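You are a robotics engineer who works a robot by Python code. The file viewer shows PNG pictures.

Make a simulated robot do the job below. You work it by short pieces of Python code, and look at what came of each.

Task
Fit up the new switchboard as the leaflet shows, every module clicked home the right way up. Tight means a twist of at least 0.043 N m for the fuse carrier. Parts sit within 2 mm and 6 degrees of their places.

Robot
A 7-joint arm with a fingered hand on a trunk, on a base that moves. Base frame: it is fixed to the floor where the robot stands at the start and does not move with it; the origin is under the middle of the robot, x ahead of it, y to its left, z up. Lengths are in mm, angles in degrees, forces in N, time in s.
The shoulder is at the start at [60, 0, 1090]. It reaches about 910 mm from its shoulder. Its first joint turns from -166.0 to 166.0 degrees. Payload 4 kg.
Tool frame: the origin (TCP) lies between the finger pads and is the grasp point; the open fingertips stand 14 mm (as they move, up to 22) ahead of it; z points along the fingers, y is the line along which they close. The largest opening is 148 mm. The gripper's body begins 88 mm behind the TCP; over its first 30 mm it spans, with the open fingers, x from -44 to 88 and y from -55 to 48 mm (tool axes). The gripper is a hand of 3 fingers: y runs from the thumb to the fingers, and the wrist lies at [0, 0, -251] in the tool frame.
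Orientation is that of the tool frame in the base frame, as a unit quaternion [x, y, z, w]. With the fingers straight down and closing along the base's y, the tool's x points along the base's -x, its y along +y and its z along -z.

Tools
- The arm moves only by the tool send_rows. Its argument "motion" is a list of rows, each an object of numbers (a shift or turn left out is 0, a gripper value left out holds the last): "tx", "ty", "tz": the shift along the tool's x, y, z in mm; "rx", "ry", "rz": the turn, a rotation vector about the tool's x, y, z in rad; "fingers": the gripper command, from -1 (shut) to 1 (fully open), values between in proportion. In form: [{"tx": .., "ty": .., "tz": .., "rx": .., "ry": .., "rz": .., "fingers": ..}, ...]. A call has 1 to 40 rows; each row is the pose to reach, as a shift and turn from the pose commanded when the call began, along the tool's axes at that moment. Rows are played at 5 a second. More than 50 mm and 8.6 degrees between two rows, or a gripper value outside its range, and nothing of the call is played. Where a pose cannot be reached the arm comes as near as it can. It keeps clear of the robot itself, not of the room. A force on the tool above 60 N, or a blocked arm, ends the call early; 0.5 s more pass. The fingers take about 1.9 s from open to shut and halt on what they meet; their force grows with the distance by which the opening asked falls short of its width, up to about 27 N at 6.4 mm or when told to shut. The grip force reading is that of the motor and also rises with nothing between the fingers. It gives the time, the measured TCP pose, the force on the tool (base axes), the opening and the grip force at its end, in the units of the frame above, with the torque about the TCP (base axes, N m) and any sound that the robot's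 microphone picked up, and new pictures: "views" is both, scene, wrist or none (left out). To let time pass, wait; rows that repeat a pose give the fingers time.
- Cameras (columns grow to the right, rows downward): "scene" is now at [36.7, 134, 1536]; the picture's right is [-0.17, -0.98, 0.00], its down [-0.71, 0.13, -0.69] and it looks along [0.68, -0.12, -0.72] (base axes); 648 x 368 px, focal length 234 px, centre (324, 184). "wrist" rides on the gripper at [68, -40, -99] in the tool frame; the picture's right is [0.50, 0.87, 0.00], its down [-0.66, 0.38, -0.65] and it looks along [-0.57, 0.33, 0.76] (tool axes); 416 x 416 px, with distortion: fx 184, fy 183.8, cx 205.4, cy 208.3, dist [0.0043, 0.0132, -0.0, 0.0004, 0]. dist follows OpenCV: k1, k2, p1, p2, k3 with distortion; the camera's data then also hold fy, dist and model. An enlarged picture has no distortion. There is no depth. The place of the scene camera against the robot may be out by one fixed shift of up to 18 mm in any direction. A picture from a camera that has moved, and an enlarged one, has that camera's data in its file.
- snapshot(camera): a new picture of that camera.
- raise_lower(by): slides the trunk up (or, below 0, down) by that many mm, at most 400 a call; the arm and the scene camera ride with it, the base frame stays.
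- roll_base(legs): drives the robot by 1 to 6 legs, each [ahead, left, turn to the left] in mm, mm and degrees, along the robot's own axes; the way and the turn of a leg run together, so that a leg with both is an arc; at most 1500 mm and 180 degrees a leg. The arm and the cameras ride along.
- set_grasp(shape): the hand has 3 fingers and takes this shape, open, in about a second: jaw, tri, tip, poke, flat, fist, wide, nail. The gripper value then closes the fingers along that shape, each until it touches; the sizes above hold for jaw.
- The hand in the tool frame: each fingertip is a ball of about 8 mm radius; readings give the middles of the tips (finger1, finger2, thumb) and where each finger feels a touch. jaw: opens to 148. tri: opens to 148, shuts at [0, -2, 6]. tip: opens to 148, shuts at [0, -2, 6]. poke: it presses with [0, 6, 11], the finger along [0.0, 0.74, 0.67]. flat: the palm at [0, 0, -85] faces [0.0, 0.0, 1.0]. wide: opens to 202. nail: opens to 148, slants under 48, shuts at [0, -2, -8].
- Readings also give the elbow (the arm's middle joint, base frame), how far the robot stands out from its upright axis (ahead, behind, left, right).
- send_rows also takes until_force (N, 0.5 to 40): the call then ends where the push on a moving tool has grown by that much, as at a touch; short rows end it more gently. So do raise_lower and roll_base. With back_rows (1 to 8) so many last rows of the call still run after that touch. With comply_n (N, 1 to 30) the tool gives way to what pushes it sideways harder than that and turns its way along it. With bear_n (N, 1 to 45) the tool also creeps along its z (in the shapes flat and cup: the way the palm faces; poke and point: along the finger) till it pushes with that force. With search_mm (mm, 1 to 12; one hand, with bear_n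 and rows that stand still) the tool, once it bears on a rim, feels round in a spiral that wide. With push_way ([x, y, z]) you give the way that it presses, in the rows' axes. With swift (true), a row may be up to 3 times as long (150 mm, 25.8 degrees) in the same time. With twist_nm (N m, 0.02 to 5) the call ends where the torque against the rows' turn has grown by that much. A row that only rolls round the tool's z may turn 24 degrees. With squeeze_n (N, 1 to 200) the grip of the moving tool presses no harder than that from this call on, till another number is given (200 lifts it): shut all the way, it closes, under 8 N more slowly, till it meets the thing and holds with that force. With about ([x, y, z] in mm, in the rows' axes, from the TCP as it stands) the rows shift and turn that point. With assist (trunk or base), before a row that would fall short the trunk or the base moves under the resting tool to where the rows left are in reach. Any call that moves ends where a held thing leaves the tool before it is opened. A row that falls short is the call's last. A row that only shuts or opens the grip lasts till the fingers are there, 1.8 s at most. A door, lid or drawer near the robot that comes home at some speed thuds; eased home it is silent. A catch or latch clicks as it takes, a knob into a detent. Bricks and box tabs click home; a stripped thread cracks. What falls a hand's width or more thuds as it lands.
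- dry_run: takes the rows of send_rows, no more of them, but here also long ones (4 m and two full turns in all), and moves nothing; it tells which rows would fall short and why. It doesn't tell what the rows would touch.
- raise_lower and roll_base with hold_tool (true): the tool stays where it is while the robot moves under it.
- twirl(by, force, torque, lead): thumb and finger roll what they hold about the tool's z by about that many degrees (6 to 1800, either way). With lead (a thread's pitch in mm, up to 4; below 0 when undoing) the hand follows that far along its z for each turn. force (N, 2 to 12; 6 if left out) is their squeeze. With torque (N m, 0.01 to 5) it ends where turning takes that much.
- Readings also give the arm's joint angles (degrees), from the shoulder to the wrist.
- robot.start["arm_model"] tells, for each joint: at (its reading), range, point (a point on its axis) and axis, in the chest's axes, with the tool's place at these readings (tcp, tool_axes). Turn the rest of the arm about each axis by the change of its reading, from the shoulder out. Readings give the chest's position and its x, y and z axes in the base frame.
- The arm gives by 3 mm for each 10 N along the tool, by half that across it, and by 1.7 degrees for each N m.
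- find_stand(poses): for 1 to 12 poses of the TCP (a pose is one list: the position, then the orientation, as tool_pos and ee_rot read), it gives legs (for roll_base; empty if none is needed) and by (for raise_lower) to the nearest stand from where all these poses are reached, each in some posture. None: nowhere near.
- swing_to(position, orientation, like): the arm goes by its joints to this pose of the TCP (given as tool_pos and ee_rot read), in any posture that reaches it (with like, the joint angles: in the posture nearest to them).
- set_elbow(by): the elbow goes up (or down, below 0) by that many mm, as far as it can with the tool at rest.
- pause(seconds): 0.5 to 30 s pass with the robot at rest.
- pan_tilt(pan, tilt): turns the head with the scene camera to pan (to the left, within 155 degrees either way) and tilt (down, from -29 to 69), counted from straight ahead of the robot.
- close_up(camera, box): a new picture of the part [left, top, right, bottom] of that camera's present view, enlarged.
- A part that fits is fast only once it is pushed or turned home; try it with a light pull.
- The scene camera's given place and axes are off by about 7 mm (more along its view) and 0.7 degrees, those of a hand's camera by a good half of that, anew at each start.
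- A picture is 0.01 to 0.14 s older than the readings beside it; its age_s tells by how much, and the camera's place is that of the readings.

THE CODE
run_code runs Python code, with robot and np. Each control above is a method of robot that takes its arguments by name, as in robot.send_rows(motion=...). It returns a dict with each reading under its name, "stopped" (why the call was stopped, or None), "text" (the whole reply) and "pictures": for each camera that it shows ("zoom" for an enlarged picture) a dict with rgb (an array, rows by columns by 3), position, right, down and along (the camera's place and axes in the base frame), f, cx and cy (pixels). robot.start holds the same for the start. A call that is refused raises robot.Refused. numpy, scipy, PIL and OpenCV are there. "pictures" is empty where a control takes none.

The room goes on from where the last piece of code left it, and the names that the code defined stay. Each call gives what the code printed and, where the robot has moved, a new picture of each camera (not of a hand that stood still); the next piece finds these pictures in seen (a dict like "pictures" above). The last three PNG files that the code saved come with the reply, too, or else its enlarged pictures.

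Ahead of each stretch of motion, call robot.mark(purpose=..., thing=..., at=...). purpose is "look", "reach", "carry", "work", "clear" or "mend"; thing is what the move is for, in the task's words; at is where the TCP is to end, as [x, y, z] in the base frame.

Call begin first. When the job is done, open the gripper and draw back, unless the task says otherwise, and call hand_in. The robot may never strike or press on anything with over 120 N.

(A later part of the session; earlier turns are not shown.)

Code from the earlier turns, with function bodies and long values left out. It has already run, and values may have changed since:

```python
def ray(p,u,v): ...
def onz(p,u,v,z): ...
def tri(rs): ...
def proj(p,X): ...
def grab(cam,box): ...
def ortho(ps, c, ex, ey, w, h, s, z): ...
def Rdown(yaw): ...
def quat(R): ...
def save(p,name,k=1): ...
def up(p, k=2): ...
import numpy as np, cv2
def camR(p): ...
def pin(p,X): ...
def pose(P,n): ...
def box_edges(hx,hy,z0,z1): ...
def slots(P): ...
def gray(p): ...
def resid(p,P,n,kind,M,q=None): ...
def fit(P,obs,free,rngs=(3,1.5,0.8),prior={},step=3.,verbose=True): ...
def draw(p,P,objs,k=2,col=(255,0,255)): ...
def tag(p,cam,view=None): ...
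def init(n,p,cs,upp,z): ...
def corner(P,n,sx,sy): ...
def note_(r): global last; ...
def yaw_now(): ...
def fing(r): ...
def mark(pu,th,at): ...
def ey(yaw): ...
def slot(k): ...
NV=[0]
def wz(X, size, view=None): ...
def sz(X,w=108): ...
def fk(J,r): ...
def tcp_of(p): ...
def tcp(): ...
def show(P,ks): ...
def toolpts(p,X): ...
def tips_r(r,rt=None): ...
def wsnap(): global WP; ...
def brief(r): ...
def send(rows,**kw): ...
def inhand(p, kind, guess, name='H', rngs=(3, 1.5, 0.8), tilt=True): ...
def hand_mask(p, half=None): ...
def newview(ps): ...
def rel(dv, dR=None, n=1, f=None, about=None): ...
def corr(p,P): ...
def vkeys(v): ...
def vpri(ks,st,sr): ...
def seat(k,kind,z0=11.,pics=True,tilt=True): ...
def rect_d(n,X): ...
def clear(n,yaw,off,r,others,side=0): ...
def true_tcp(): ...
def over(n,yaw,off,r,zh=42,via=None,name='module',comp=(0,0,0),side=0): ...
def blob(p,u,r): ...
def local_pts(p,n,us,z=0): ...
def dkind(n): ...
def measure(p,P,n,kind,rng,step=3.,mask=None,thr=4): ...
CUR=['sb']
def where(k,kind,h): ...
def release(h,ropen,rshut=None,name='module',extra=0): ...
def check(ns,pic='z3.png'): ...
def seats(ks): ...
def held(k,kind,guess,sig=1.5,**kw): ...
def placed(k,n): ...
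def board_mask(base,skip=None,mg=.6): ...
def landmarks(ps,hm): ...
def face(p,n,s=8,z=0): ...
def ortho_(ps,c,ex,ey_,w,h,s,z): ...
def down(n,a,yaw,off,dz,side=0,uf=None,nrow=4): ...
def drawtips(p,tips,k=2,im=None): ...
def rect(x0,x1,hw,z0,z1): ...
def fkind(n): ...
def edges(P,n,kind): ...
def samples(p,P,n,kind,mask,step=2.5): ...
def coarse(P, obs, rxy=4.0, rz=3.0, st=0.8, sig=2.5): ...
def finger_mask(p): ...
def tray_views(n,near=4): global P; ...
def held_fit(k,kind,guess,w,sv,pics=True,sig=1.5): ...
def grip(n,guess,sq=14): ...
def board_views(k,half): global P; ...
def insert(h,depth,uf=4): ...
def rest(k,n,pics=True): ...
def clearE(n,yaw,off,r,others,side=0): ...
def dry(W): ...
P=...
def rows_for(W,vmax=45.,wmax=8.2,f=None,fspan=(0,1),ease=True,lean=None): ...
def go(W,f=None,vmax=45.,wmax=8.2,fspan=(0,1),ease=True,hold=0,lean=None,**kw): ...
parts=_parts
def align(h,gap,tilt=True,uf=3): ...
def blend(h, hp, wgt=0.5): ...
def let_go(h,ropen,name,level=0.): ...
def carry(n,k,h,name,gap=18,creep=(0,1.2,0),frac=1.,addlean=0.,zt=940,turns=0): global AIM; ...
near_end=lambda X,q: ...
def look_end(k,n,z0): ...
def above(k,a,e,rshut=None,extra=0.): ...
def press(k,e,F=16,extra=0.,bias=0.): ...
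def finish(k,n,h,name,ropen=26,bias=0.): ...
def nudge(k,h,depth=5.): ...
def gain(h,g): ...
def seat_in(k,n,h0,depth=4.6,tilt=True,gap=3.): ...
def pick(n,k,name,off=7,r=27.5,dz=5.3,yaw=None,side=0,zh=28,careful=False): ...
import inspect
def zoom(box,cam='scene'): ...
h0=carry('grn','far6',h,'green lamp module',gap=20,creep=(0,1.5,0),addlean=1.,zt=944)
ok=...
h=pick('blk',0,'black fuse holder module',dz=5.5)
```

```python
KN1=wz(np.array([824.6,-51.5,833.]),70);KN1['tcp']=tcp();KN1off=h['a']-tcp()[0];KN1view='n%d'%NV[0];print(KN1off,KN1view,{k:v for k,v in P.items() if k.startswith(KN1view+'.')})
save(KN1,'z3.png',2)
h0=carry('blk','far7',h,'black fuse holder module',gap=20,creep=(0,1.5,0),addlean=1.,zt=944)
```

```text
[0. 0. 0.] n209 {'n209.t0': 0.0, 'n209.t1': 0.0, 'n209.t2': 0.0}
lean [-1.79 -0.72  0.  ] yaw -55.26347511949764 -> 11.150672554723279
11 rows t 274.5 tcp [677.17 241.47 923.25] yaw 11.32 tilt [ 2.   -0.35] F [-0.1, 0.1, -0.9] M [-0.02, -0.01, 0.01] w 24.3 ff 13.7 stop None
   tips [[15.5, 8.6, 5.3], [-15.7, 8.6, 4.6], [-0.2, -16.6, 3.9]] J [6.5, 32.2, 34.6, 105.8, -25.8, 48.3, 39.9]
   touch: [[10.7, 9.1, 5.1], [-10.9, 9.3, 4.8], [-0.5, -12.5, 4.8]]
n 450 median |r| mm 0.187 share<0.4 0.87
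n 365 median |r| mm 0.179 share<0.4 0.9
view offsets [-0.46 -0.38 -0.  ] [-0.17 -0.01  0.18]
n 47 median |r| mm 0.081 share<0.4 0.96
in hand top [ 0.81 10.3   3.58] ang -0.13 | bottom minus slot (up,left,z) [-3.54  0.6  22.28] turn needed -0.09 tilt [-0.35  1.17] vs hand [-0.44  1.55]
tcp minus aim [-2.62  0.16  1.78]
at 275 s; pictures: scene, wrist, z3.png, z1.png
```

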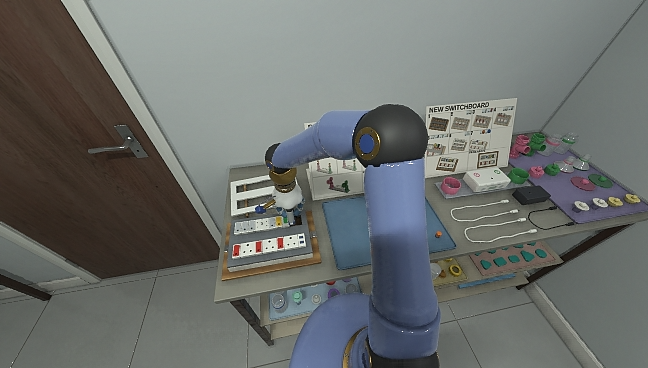

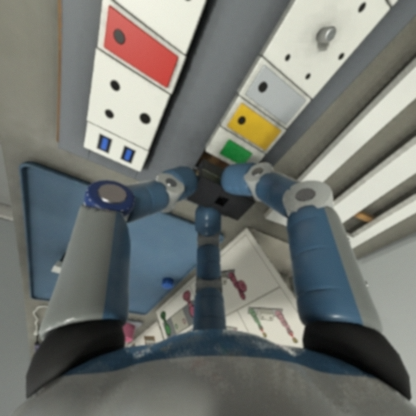

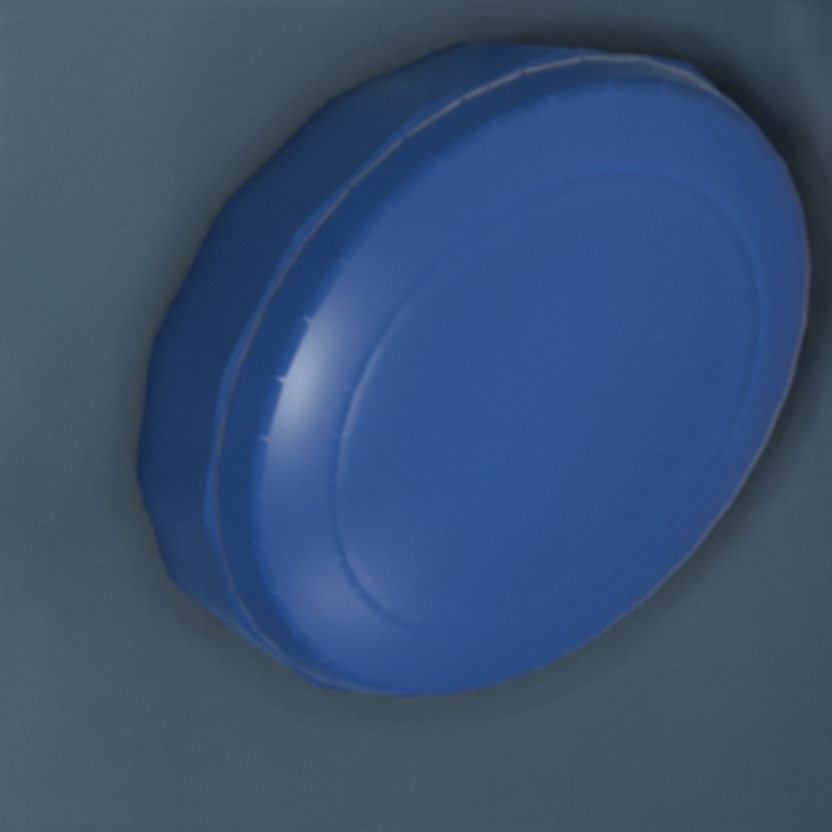

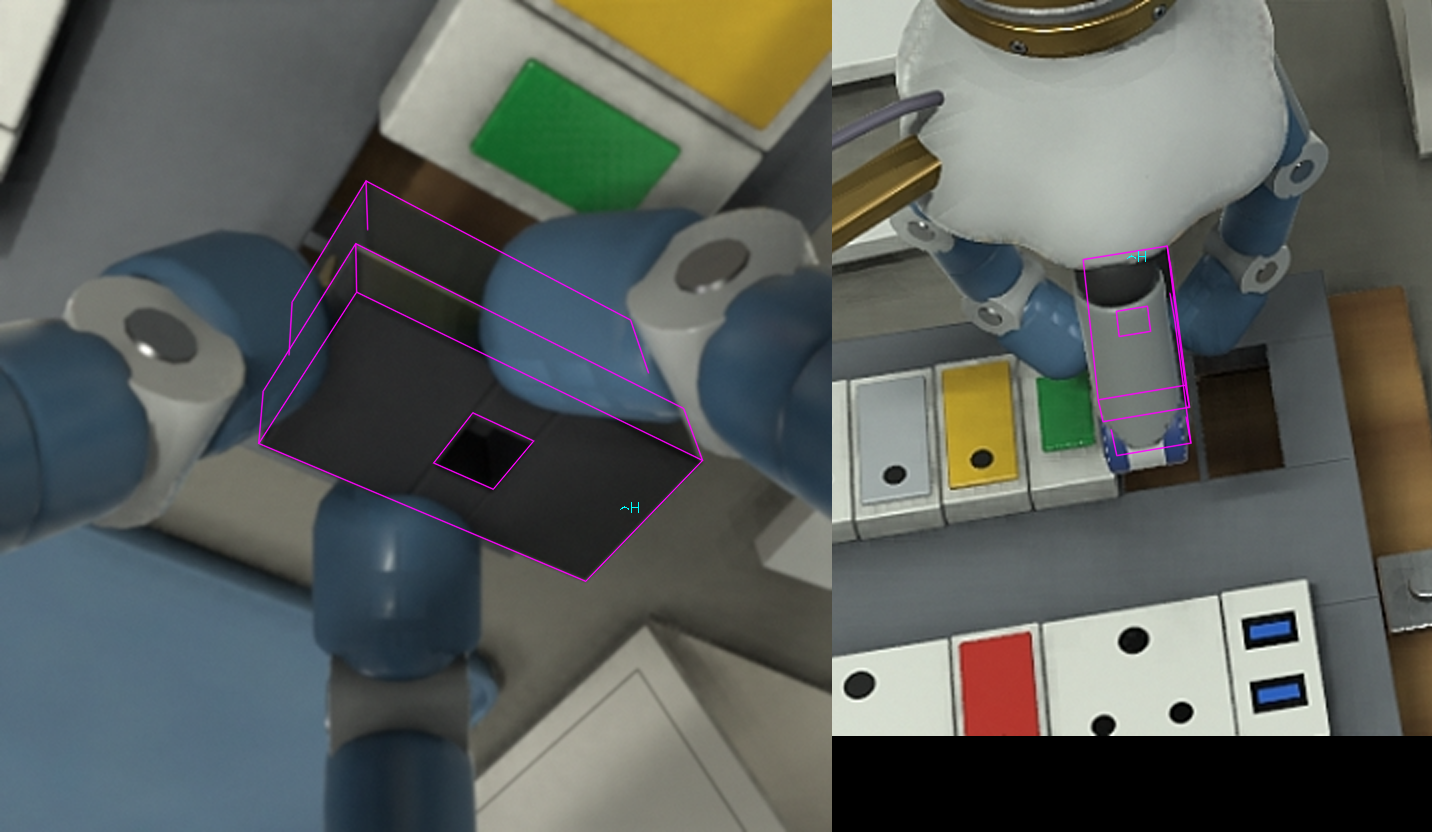

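```python
h,ok=seat_in('far7','blk',h0,depth=4.8,tilt=False);print(ok)
```

```text
4 rows t 275.9 tcp [679.14 239.66 902.98] yaw 11.35 tilt [ 1.91 -0.37] F [0.3, 0.0, -1.2] M [0.0, -0.01, -0.01] w 24.2 ff 14.1 stop None
   tips [[15.9, 9.8, 5.1], [-15.7, 8.6, 4.6], [-0.2, -16.6, 3.9]] J [5.5, 34.4, 33.0, 106.1, -27.3, 45.9, 40.7]
   touch: [[11.8, 10.7, 5.7], [-11.2, 8.9, 4.7], [-0.5, -11.6, 4.9]]
n 434 median |r| mm 0.153 share<0.4 0.81
n 321 median |r| mm 0.18 share<0.4 0.9
view offsets [0.17 0.96 0.77] [-0.2   0.01  0.16]
n 34 median |r| mm 0.04 share<0.4 1.0
in hand top [ 1.29 10.12  2.18] ang -0.80 | bottom minus slot (up,left,z) [-2.    1.68  4.17] turn needed 0.56 tilt [ 1.03 -1.88] vs hand [2.61 2.84]
attitude changed [-2.75 -1.85  0.68]
NOT INSERTING
False
at 276 s; pictures: scene, wrist, z1.png
```

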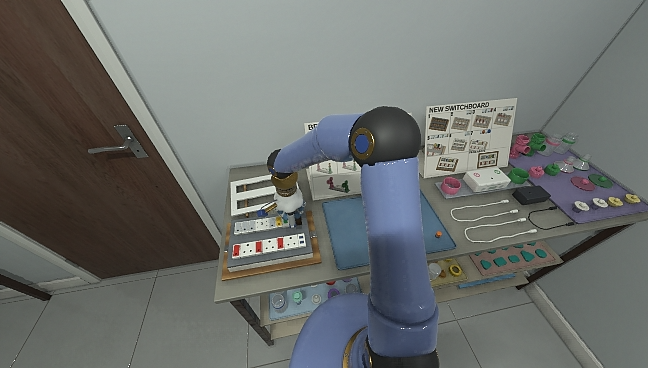

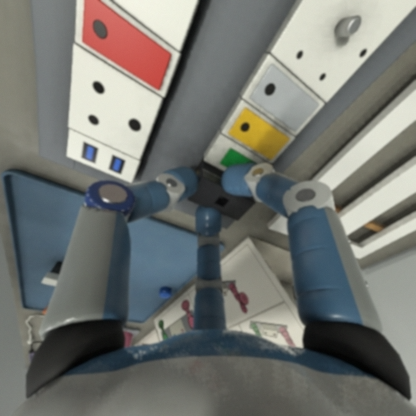

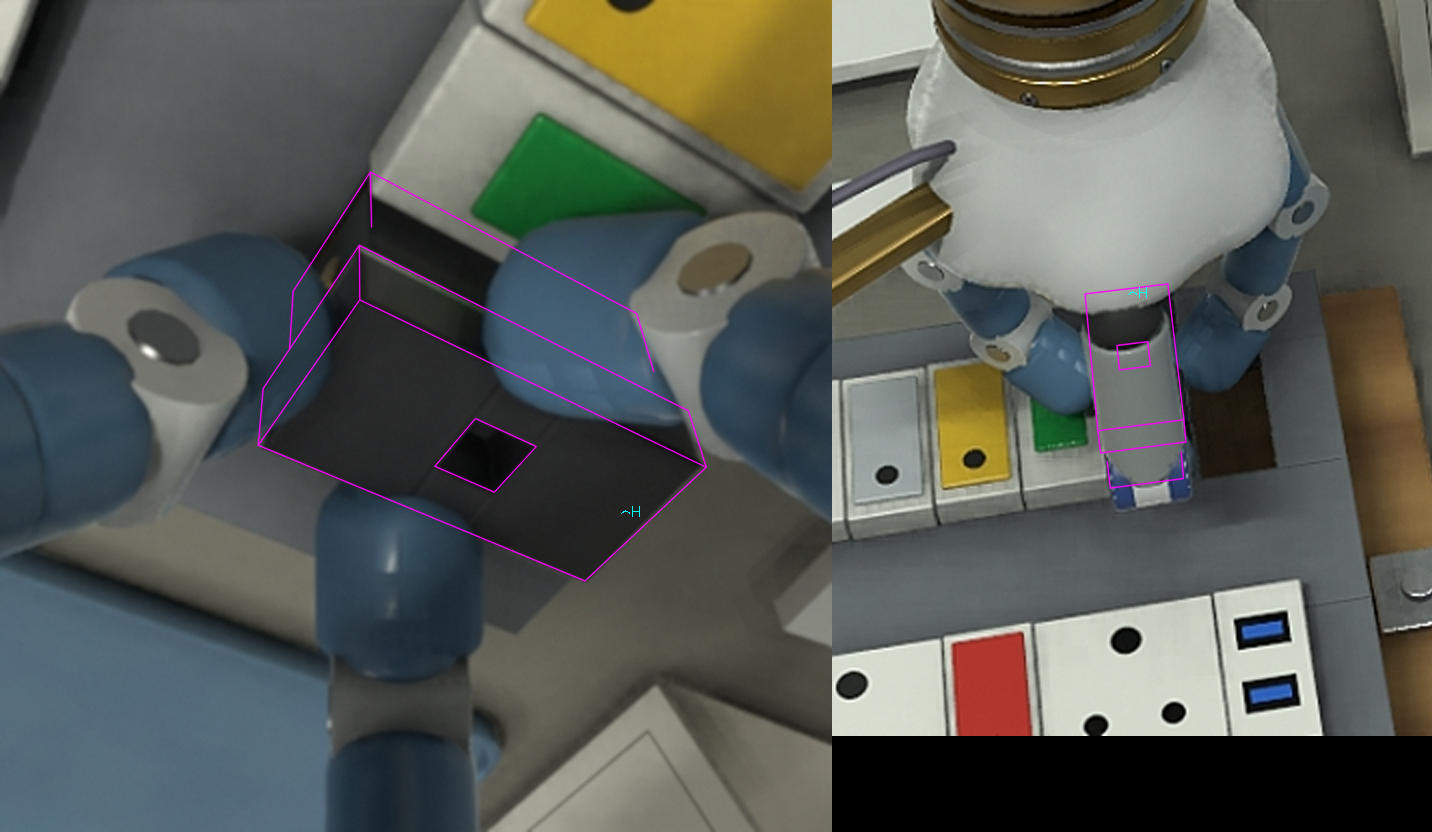

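```python
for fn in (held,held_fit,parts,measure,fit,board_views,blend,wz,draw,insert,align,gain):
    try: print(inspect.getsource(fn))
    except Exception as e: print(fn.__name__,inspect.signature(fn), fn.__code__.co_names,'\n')
wq=wz(h['a']+h['R']@[0,10,10],80)
def bright(p,g=.5,k=1.):
    q=dict(p);q['rgb']=np.clip(255*(p['rgb']/255.*k)**g,0,255).astype(np.uint8);return q
save(bright(wq,.55,1.5),'z1.png',3)
```

```text
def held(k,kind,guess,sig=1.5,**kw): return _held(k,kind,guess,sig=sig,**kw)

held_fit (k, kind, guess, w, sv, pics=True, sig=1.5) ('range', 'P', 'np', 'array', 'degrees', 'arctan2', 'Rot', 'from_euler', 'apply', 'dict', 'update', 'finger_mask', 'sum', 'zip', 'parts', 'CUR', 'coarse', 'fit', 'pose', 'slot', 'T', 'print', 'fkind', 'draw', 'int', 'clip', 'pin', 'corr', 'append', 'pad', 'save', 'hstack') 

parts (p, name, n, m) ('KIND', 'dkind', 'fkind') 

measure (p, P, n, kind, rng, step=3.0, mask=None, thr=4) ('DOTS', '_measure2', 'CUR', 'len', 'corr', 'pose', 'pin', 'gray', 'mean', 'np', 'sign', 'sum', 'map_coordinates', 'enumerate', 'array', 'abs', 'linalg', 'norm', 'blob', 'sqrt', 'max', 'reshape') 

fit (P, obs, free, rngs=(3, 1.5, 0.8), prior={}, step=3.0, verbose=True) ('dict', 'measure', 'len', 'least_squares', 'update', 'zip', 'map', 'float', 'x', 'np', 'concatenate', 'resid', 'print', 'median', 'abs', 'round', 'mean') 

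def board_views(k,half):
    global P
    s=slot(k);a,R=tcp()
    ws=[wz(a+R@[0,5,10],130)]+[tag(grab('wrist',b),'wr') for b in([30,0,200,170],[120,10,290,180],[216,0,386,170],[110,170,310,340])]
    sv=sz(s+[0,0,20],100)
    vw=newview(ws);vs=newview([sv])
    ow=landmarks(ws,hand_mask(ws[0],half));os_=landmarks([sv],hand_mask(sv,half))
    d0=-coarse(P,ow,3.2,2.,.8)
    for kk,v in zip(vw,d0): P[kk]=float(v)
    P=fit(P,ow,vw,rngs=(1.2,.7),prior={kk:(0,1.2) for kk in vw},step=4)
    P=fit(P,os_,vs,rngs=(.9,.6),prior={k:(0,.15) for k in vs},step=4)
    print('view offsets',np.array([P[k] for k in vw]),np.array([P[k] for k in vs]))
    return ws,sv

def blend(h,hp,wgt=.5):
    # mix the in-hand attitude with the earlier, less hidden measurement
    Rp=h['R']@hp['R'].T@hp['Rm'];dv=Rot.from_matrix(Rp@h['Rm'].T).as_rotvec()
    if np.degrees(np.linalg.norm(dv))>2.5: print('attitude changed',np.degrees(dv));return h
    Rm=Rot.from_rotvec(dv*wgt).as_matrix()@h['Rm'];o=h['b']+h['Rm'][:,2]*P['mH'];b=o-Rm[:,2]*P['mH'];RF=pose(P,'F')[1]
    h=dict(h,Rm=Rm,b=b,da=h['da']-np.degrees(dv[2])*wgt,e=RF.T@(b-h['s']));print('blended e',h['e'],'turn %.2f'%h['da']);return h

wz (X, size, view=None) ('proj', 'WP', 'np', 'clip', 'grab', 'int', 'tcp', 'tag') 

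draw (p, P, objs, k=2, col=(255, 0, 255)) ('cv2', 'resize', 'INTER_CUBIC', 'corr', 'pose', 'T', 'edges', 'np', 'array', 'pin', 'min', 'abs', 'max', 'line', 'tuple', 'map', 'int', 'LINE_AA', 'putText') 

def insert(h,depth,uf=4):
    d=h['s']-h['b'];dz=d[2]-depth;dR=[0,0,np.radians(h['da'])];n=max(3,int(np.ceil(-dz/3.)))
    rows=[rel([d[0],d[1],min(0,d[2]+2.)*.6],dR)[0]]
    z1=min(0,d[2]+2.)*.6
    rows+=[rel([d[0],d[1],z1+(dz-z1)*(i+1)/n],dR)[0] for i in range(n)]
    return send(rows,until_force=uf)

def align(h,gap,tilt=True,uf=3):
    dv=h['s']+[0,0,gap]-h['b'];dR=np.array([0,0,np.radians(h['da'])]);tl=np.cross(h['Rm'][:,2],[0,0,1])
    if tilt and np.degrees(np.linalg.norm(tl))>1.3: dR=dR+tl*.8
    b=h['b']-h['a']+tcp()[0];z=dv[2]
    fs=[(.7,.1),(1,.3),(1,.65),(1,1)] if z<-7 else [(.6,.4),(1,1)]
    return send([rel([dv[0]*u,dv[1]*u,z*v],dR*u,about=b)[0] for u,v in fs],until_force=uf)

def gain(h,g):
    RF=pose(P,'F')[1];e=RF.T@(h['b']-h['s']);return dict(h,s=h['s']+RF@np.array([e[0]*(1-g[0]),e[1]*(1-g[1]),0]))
at 276 s; pictures: z1.png
```

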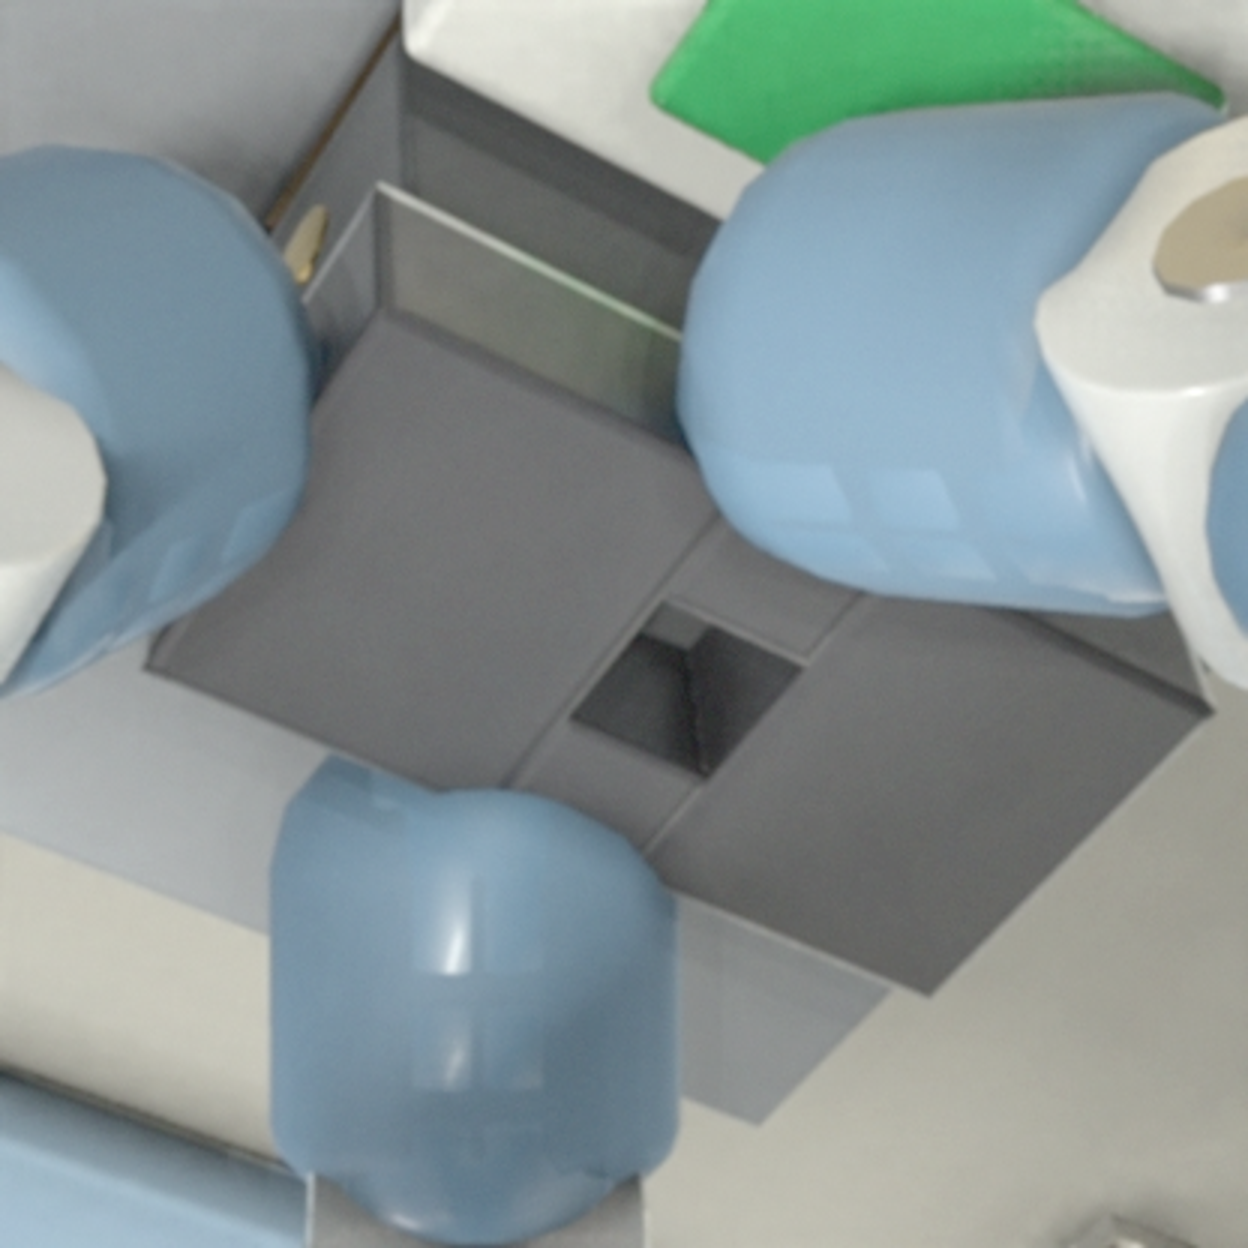

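```python
print({k:round(v,2) for k,v in P.items() if '.' not in k})
ws,sv=board_views('far7',None)
wb=bright(wq,.55,1.5);wb['view']=ws[0]['view'];wb['tcp']=tcp();wb['tips']=last['fingertips']
from scipy.optimize import least_squares
s=slot('far7');RF=pose(P,'F')[1]
print([np.round(np.array(e[:2]),2).tolist() for e in edges(P,1)][:14] if True else '')
```

```text
{'ztray': 854.59, 'mL': 44.52, 'mW1': 21.87, 'mW2': 44.31, 'mT': 9.7, 'pitch': 22.52, 'rowd': 84.08, 'sL': 41.11, 'rib': 2.26, 'fL': 170.15, 'fW': 260.08, 'cL': 178.48, 'cW': 279.95, 'cT': 8.07, 'crowd': 84.43, 'cwL': 47.21, 'cwW': 229.32, 'bL': 39.78, 'bW1': 19.14, 'bW2': 41.57, 'mH': 29.02, 'ux': 9.01, 'ul': 4.36, 'uw': 6.62, 'uz': 0.24, 'gl': 12.11, 'gw': 7.25, 'gz': 1.07, 'rx0': -18.6, 'rx1': 18.6, 'rw': 8.7, 'rz0': 2.0, 'rz1': 2.0}
n 446 median |r| mm 0.157 share<0.4 0.82
n 321 median |r| mm 0.184 share<0.4 0.9
view offsets [0.17 0.96 0.75] [-0.2   0.01  0.15]
Traceback (most recent call last):
  File "code105", line 6, in <module>
    print([np.round(np.array(e[:2]),2).tolist() for e in edges(P,1)][:14] if True else '')
                                                         ~~~~~^^^^^
TypeError: edges() missing 1 required positional argument: 'kind'
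at 276 s; pictures: 1112_zoom.png, 1113_zoom.png, 1115_zoom.png
```

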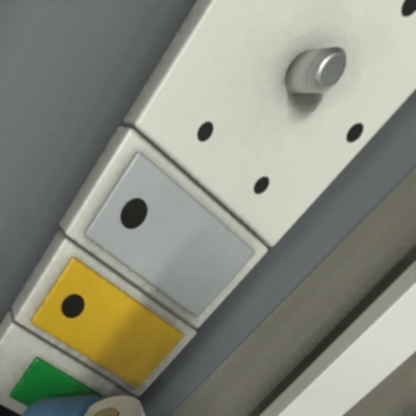

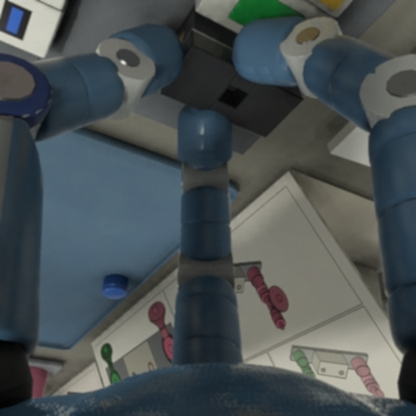

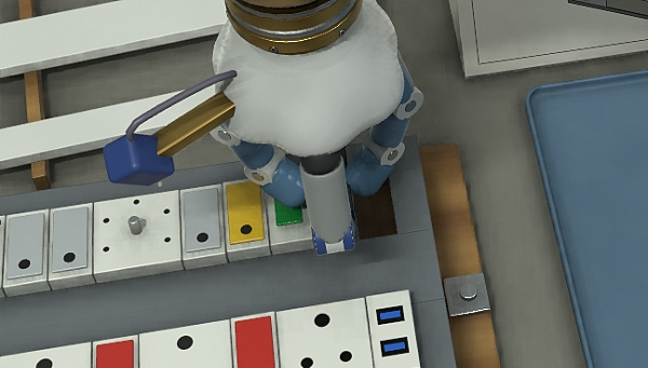

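```python
L2,W2,T=P['mL']/2,P['mW1']/2,P['mT']
pts=np.array([[-L2,W2,0],[-L2,W2,-T],[-L2,-W2,0],[L2,W2,0],[L2,-W2,0]])
uv=(np.array([[385,308],[379,182],[144,668],[1216,713],[930,998]])+.5)/3-.5
huv=(np.array([[666,598],[808,662],[707,781],[567,716]])+.5)/3-.5
def Qof(x):
    Q=dict(P);Q.update(dict(zip(['H.x','H.y','H.z','H.a','H.rx','H.ry'],x[:6])));return Q
def res(x):
    Q=Qof(x);o,Rm=pose(Q,'H');hs=x[6]
    X=o+np.vstack([pts,[[-hs,hs,0],[hs,hs,0],[hs,-hs,0],[-hs,-hs,0]]])@Rm.T
    r=(pin(corr(wb,Q),X)[0]-np.vstack([uv,huv])).ravel()
    # body's near-left vertical edge and near bottom edge
    bl,bw=P['bL']/2,P['bW1']/2
    u=pin(corr(wb,Q),o+np.array([[-bl,bw,-12],[-bl,bw,-25],[-bl,bw,-P['mH']],[-bl,-bw,-P['mH']]])@Rm.T)[0]
    def dl(a,b,p):
        p=(np.array(p)+.5)/3-.5;d=(b-a)/np.linalg.norm(b-a);return (p-a)@[d[1],-d[0]]
    return np.r_[r,dl(u[0],u[1],(402,70)),dl(u[0],u[1],(404,185)),dl(u[2],u[3],(398,25)),dl(u[2],u[3],(272,228))]
x0=np.r_[s+[0,0,32],P['F.a'],0,0,4]
sol=least_squares(res,x0,loss='soft_l1');x=sol.x;Q=Qof(x);o,Rm=pose(Q,'H');print(np.round(sol.fun,1),x[6])
a=tcp()[0]+[P[f"{ws[0]['view']}.t{i}"] for i in range(3)];R=tcp()[1]
def rep(Q):
    o,Rm=pose(Q,'H');b=o-Rm[:,2]*P['mH']
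    print('top in hand',R.T@(o-a),'bottom-slot',RF.T@(b-s),'turn',P['F.a']-Q['H.a'],'tilt',np.degrees((RF.T@Rm)[:2,2]))
rep(Q)
CUR[0]='blk'
ob=parts(wb,'H','blk',finger_mask(wb))
Q2=fit(Q,ob,['H.x','H.y','H.z','H.a','H.rx','H.ry'],rngs=(.5,.4),step=1.2);rep(Q2)
save(draw(wb,Q,[('H',1),('H',fkind('blk'))],k=3),'z1.png')
```

```text
[-0.1 -0.4  0.2  0.8 -0.9  0.4  0.2 -0.7 -0.3  0.2 -1.1 -0.3  0.   0.8  0.7 -0.8 -0.1  0.1  0.   1.5 -0.2  0.3] 3.970287497951058
top in hand [ 0.47 10.95  3.65] bottom-slot [-0.94 -0.4   2.71] turn 0.40818975649270506 tilt [0.66 0.56]
n 51 median |r| mm 0.017 share<0.4 1.0
top in hand [ 1.08 10.33  2.49] bottom-slot [-1.79  1.41  3.86] turn 0.5756240954617411 tilt [ 1.04 -1.79]
at 276 s; pictures: z1.png
```

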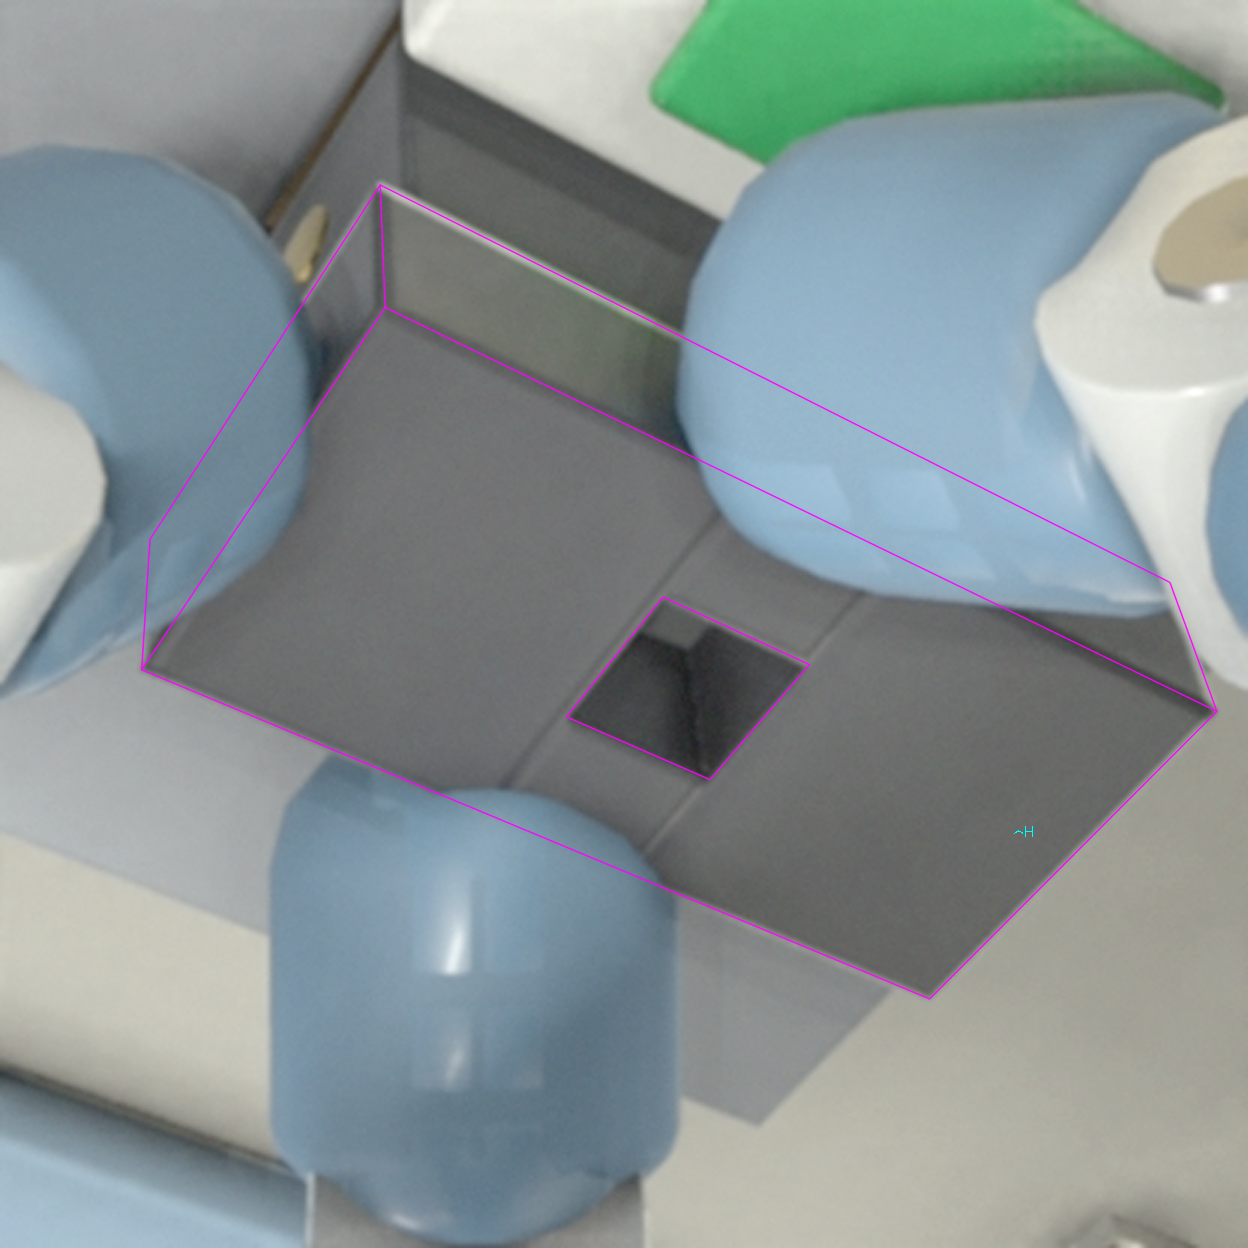

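```python
o,Rm=pose(Q,'H');hb=dict(h,Rm=Rm,b=s+RF@np.array([-1.0,-.1,2.8]),da=.45,a=a);hb['e']=RF.T@(hb['b']-s)
r=insert(hb,4.8);h=where('far7',1,hb)
wq=wz(h['a']+h['R']@[0,10,10],80);save(bright(wq,.55,1.5),'z2.png',3)
```

```text
4 rows t 277.0 tcp [678.59 241.21 898.92] yaw 11.91 tilt [ 1.82 -0.18] F [-2.0, -0.9, 1.4] M [0.0, 0.02, -0.01] w 23.4 ff 14.7 stop None
   tips [[15.9, 9.8, 5.1], [-15.7, 8.6, 4.6], [-0.1, -16.8, 4.6]] J [5.2, 35.1, 32.7, 106.1, -27.8, 45.3, 40.6]
   touch: [[11.0, 10.1, 4.9], [-11.6, 9.2, 5.2], [-0.5, -12.0, 4.4]]
n 382 median |r| mm 0.169 share<0.4 0.86
n 319 median |r| mm 0.188 share<0.4 0.91
view offsets [ 1.37  0.09 -0.79] [-0.14  0.03  0.2 ]
n 34 median |r| mm 0.06 share<0.4 1.0
in hand top [ 1.55 10.07  1.78] ang -1.08 | bottom minus slot (up,left,z) [-1.64  2.14 -1.06] turn needed 0.27 tilt [ 1.67 -1.  ] vs hand [1.52 3.43]
at 277 s; pictures: scene, wrist, z1.png, z2.png
```

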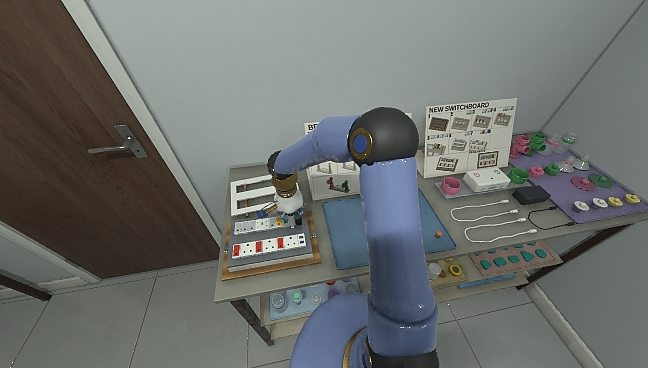

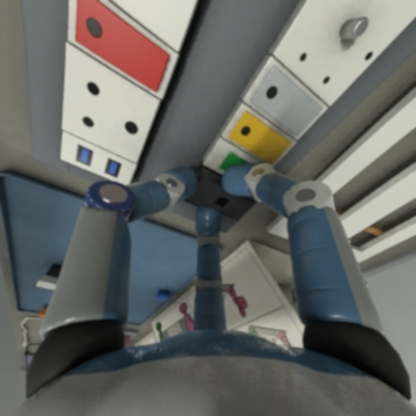

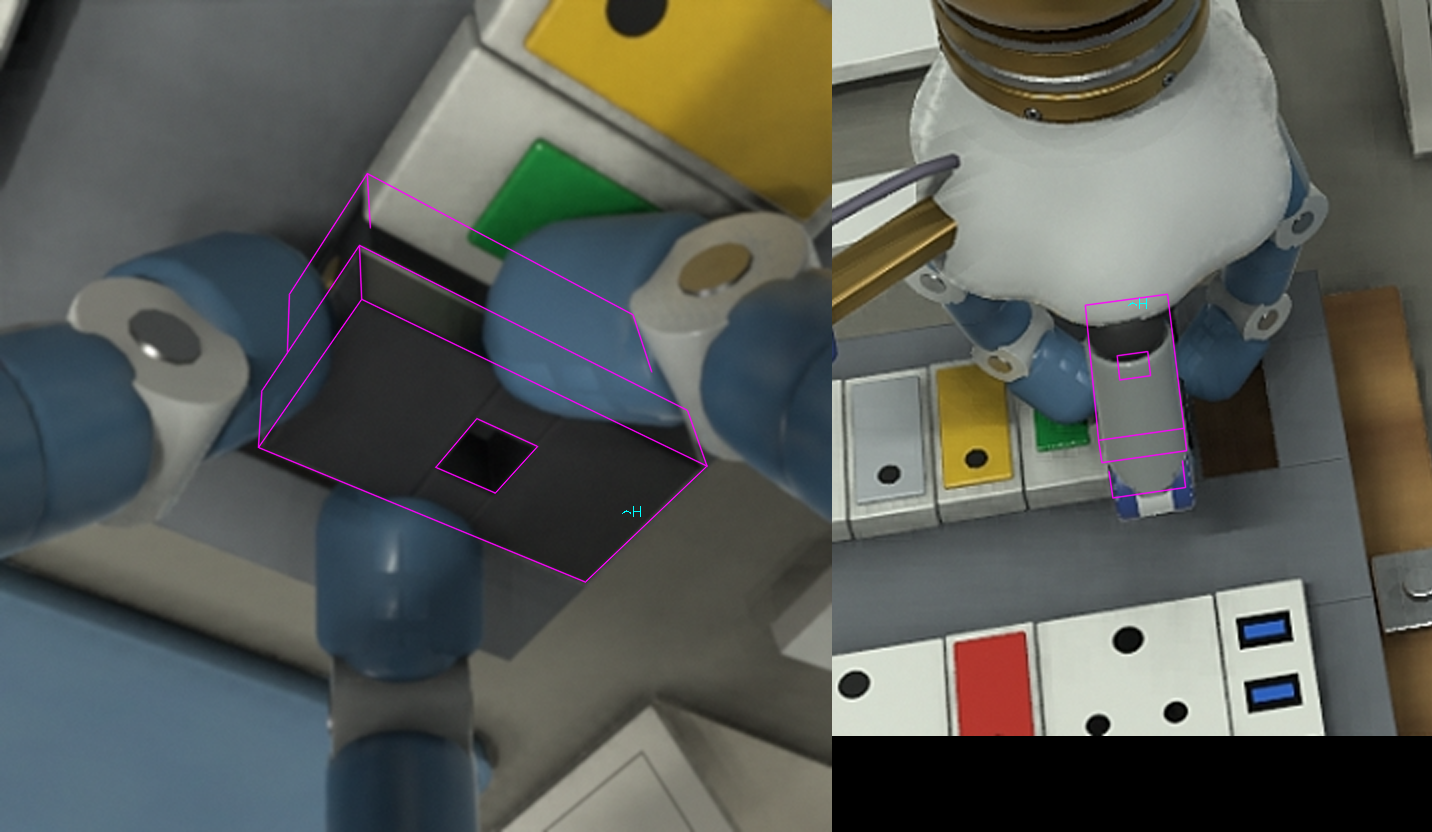

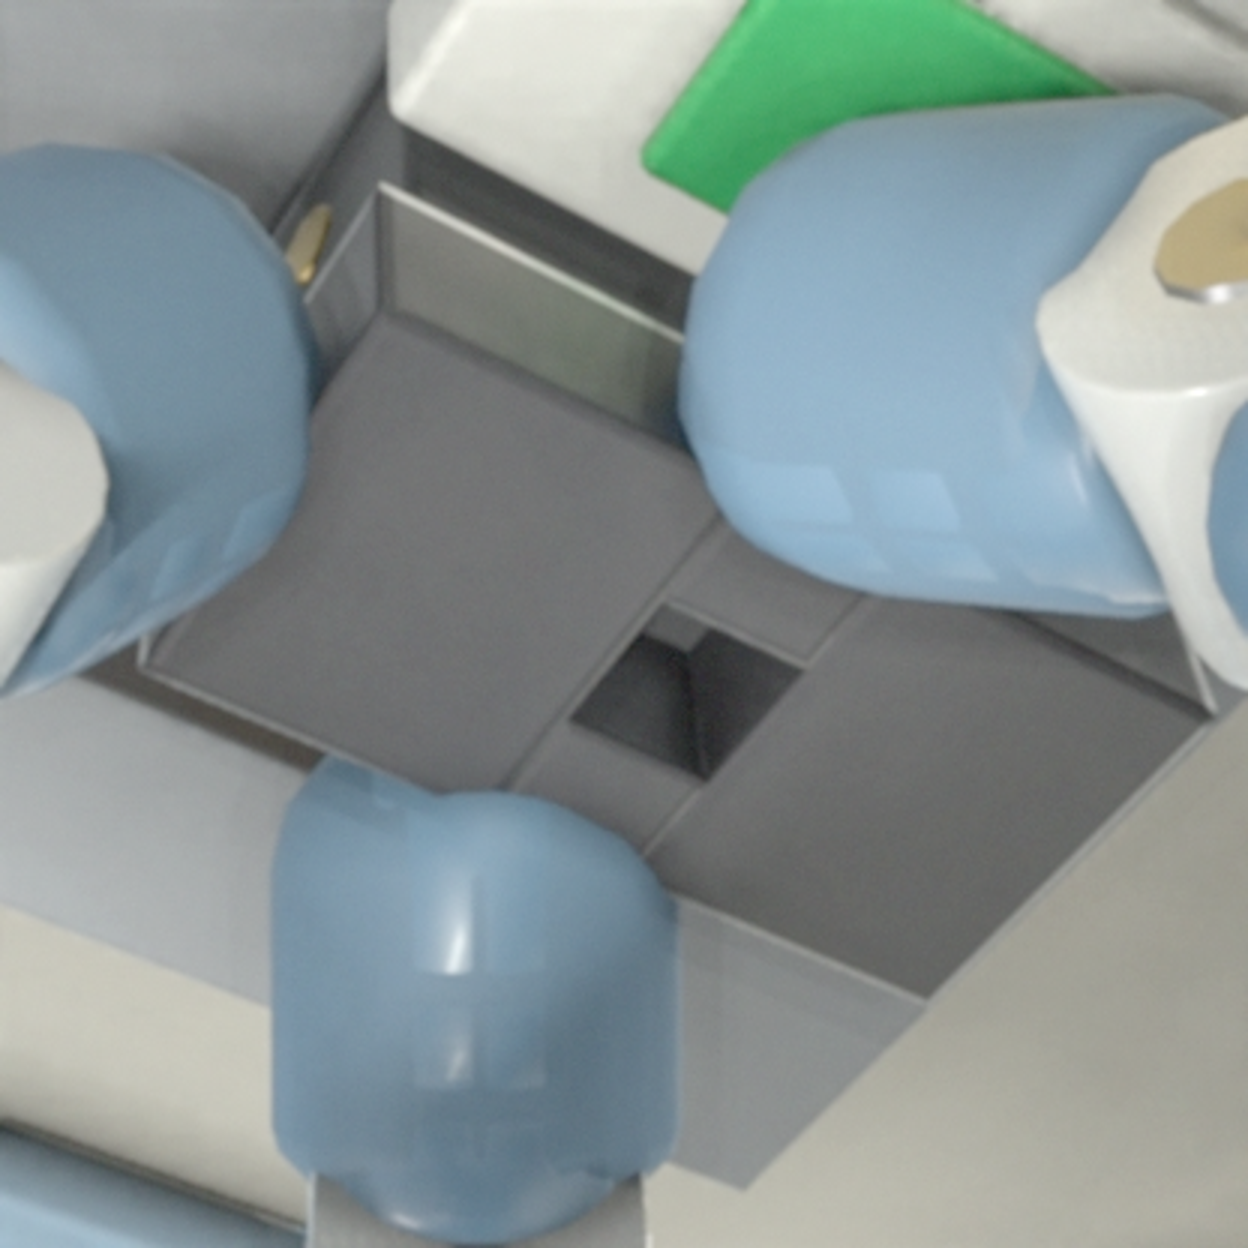

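```python
mark('work','black fuse holder module',s+[0,0,27])
rows=rel(RF@np.array([-.5,0,0])+[0,0,-1.5]);rows.append(dict(rows[-1],fingers=fing(25.5)))
r=send(rows);e,a=rest('far7','blk')
wq=wz(a+tcp()[1]@[0,10,10],80);save(bright(wq,.55,1.5),'z1.png',3)
```

```text
2 rows t 278.5 tcp [678.91 238.54 894.83] yaw 11.92 tilt [ 1.95 -0.17] F [-0.9, -1.8, 3.4] M [0.05, -0.02, 0.02] w 32.8 ff 0.0 stop None
   tips [[19.7, 10.6, 4.5], [-21.0, 12.4, 6.0], [-0.2, -22.7, 5.5]] J [5.2, 35.2, 32.5, 106.4, -27.9, 44.7, 40.7]
   touch: [[20.2, 6.0, 13.3], -, -]
n 397 median |r| mm 0.153 share<0.4 0.83
n 309 median |r| mm 0.184 share<0.4 0.91
view offsets [0.46 1.79 1.25] [-0.16  0.01  0.23]
n 50 median |r| mm 0.065 share<0.4 0.92
far7 top minus slot [-0.86  0.31 26.36] turn -1.16 tilt [-2.13  0.97]
at 279 s; pictures: scene, wrist, z2.png, z1.png
```

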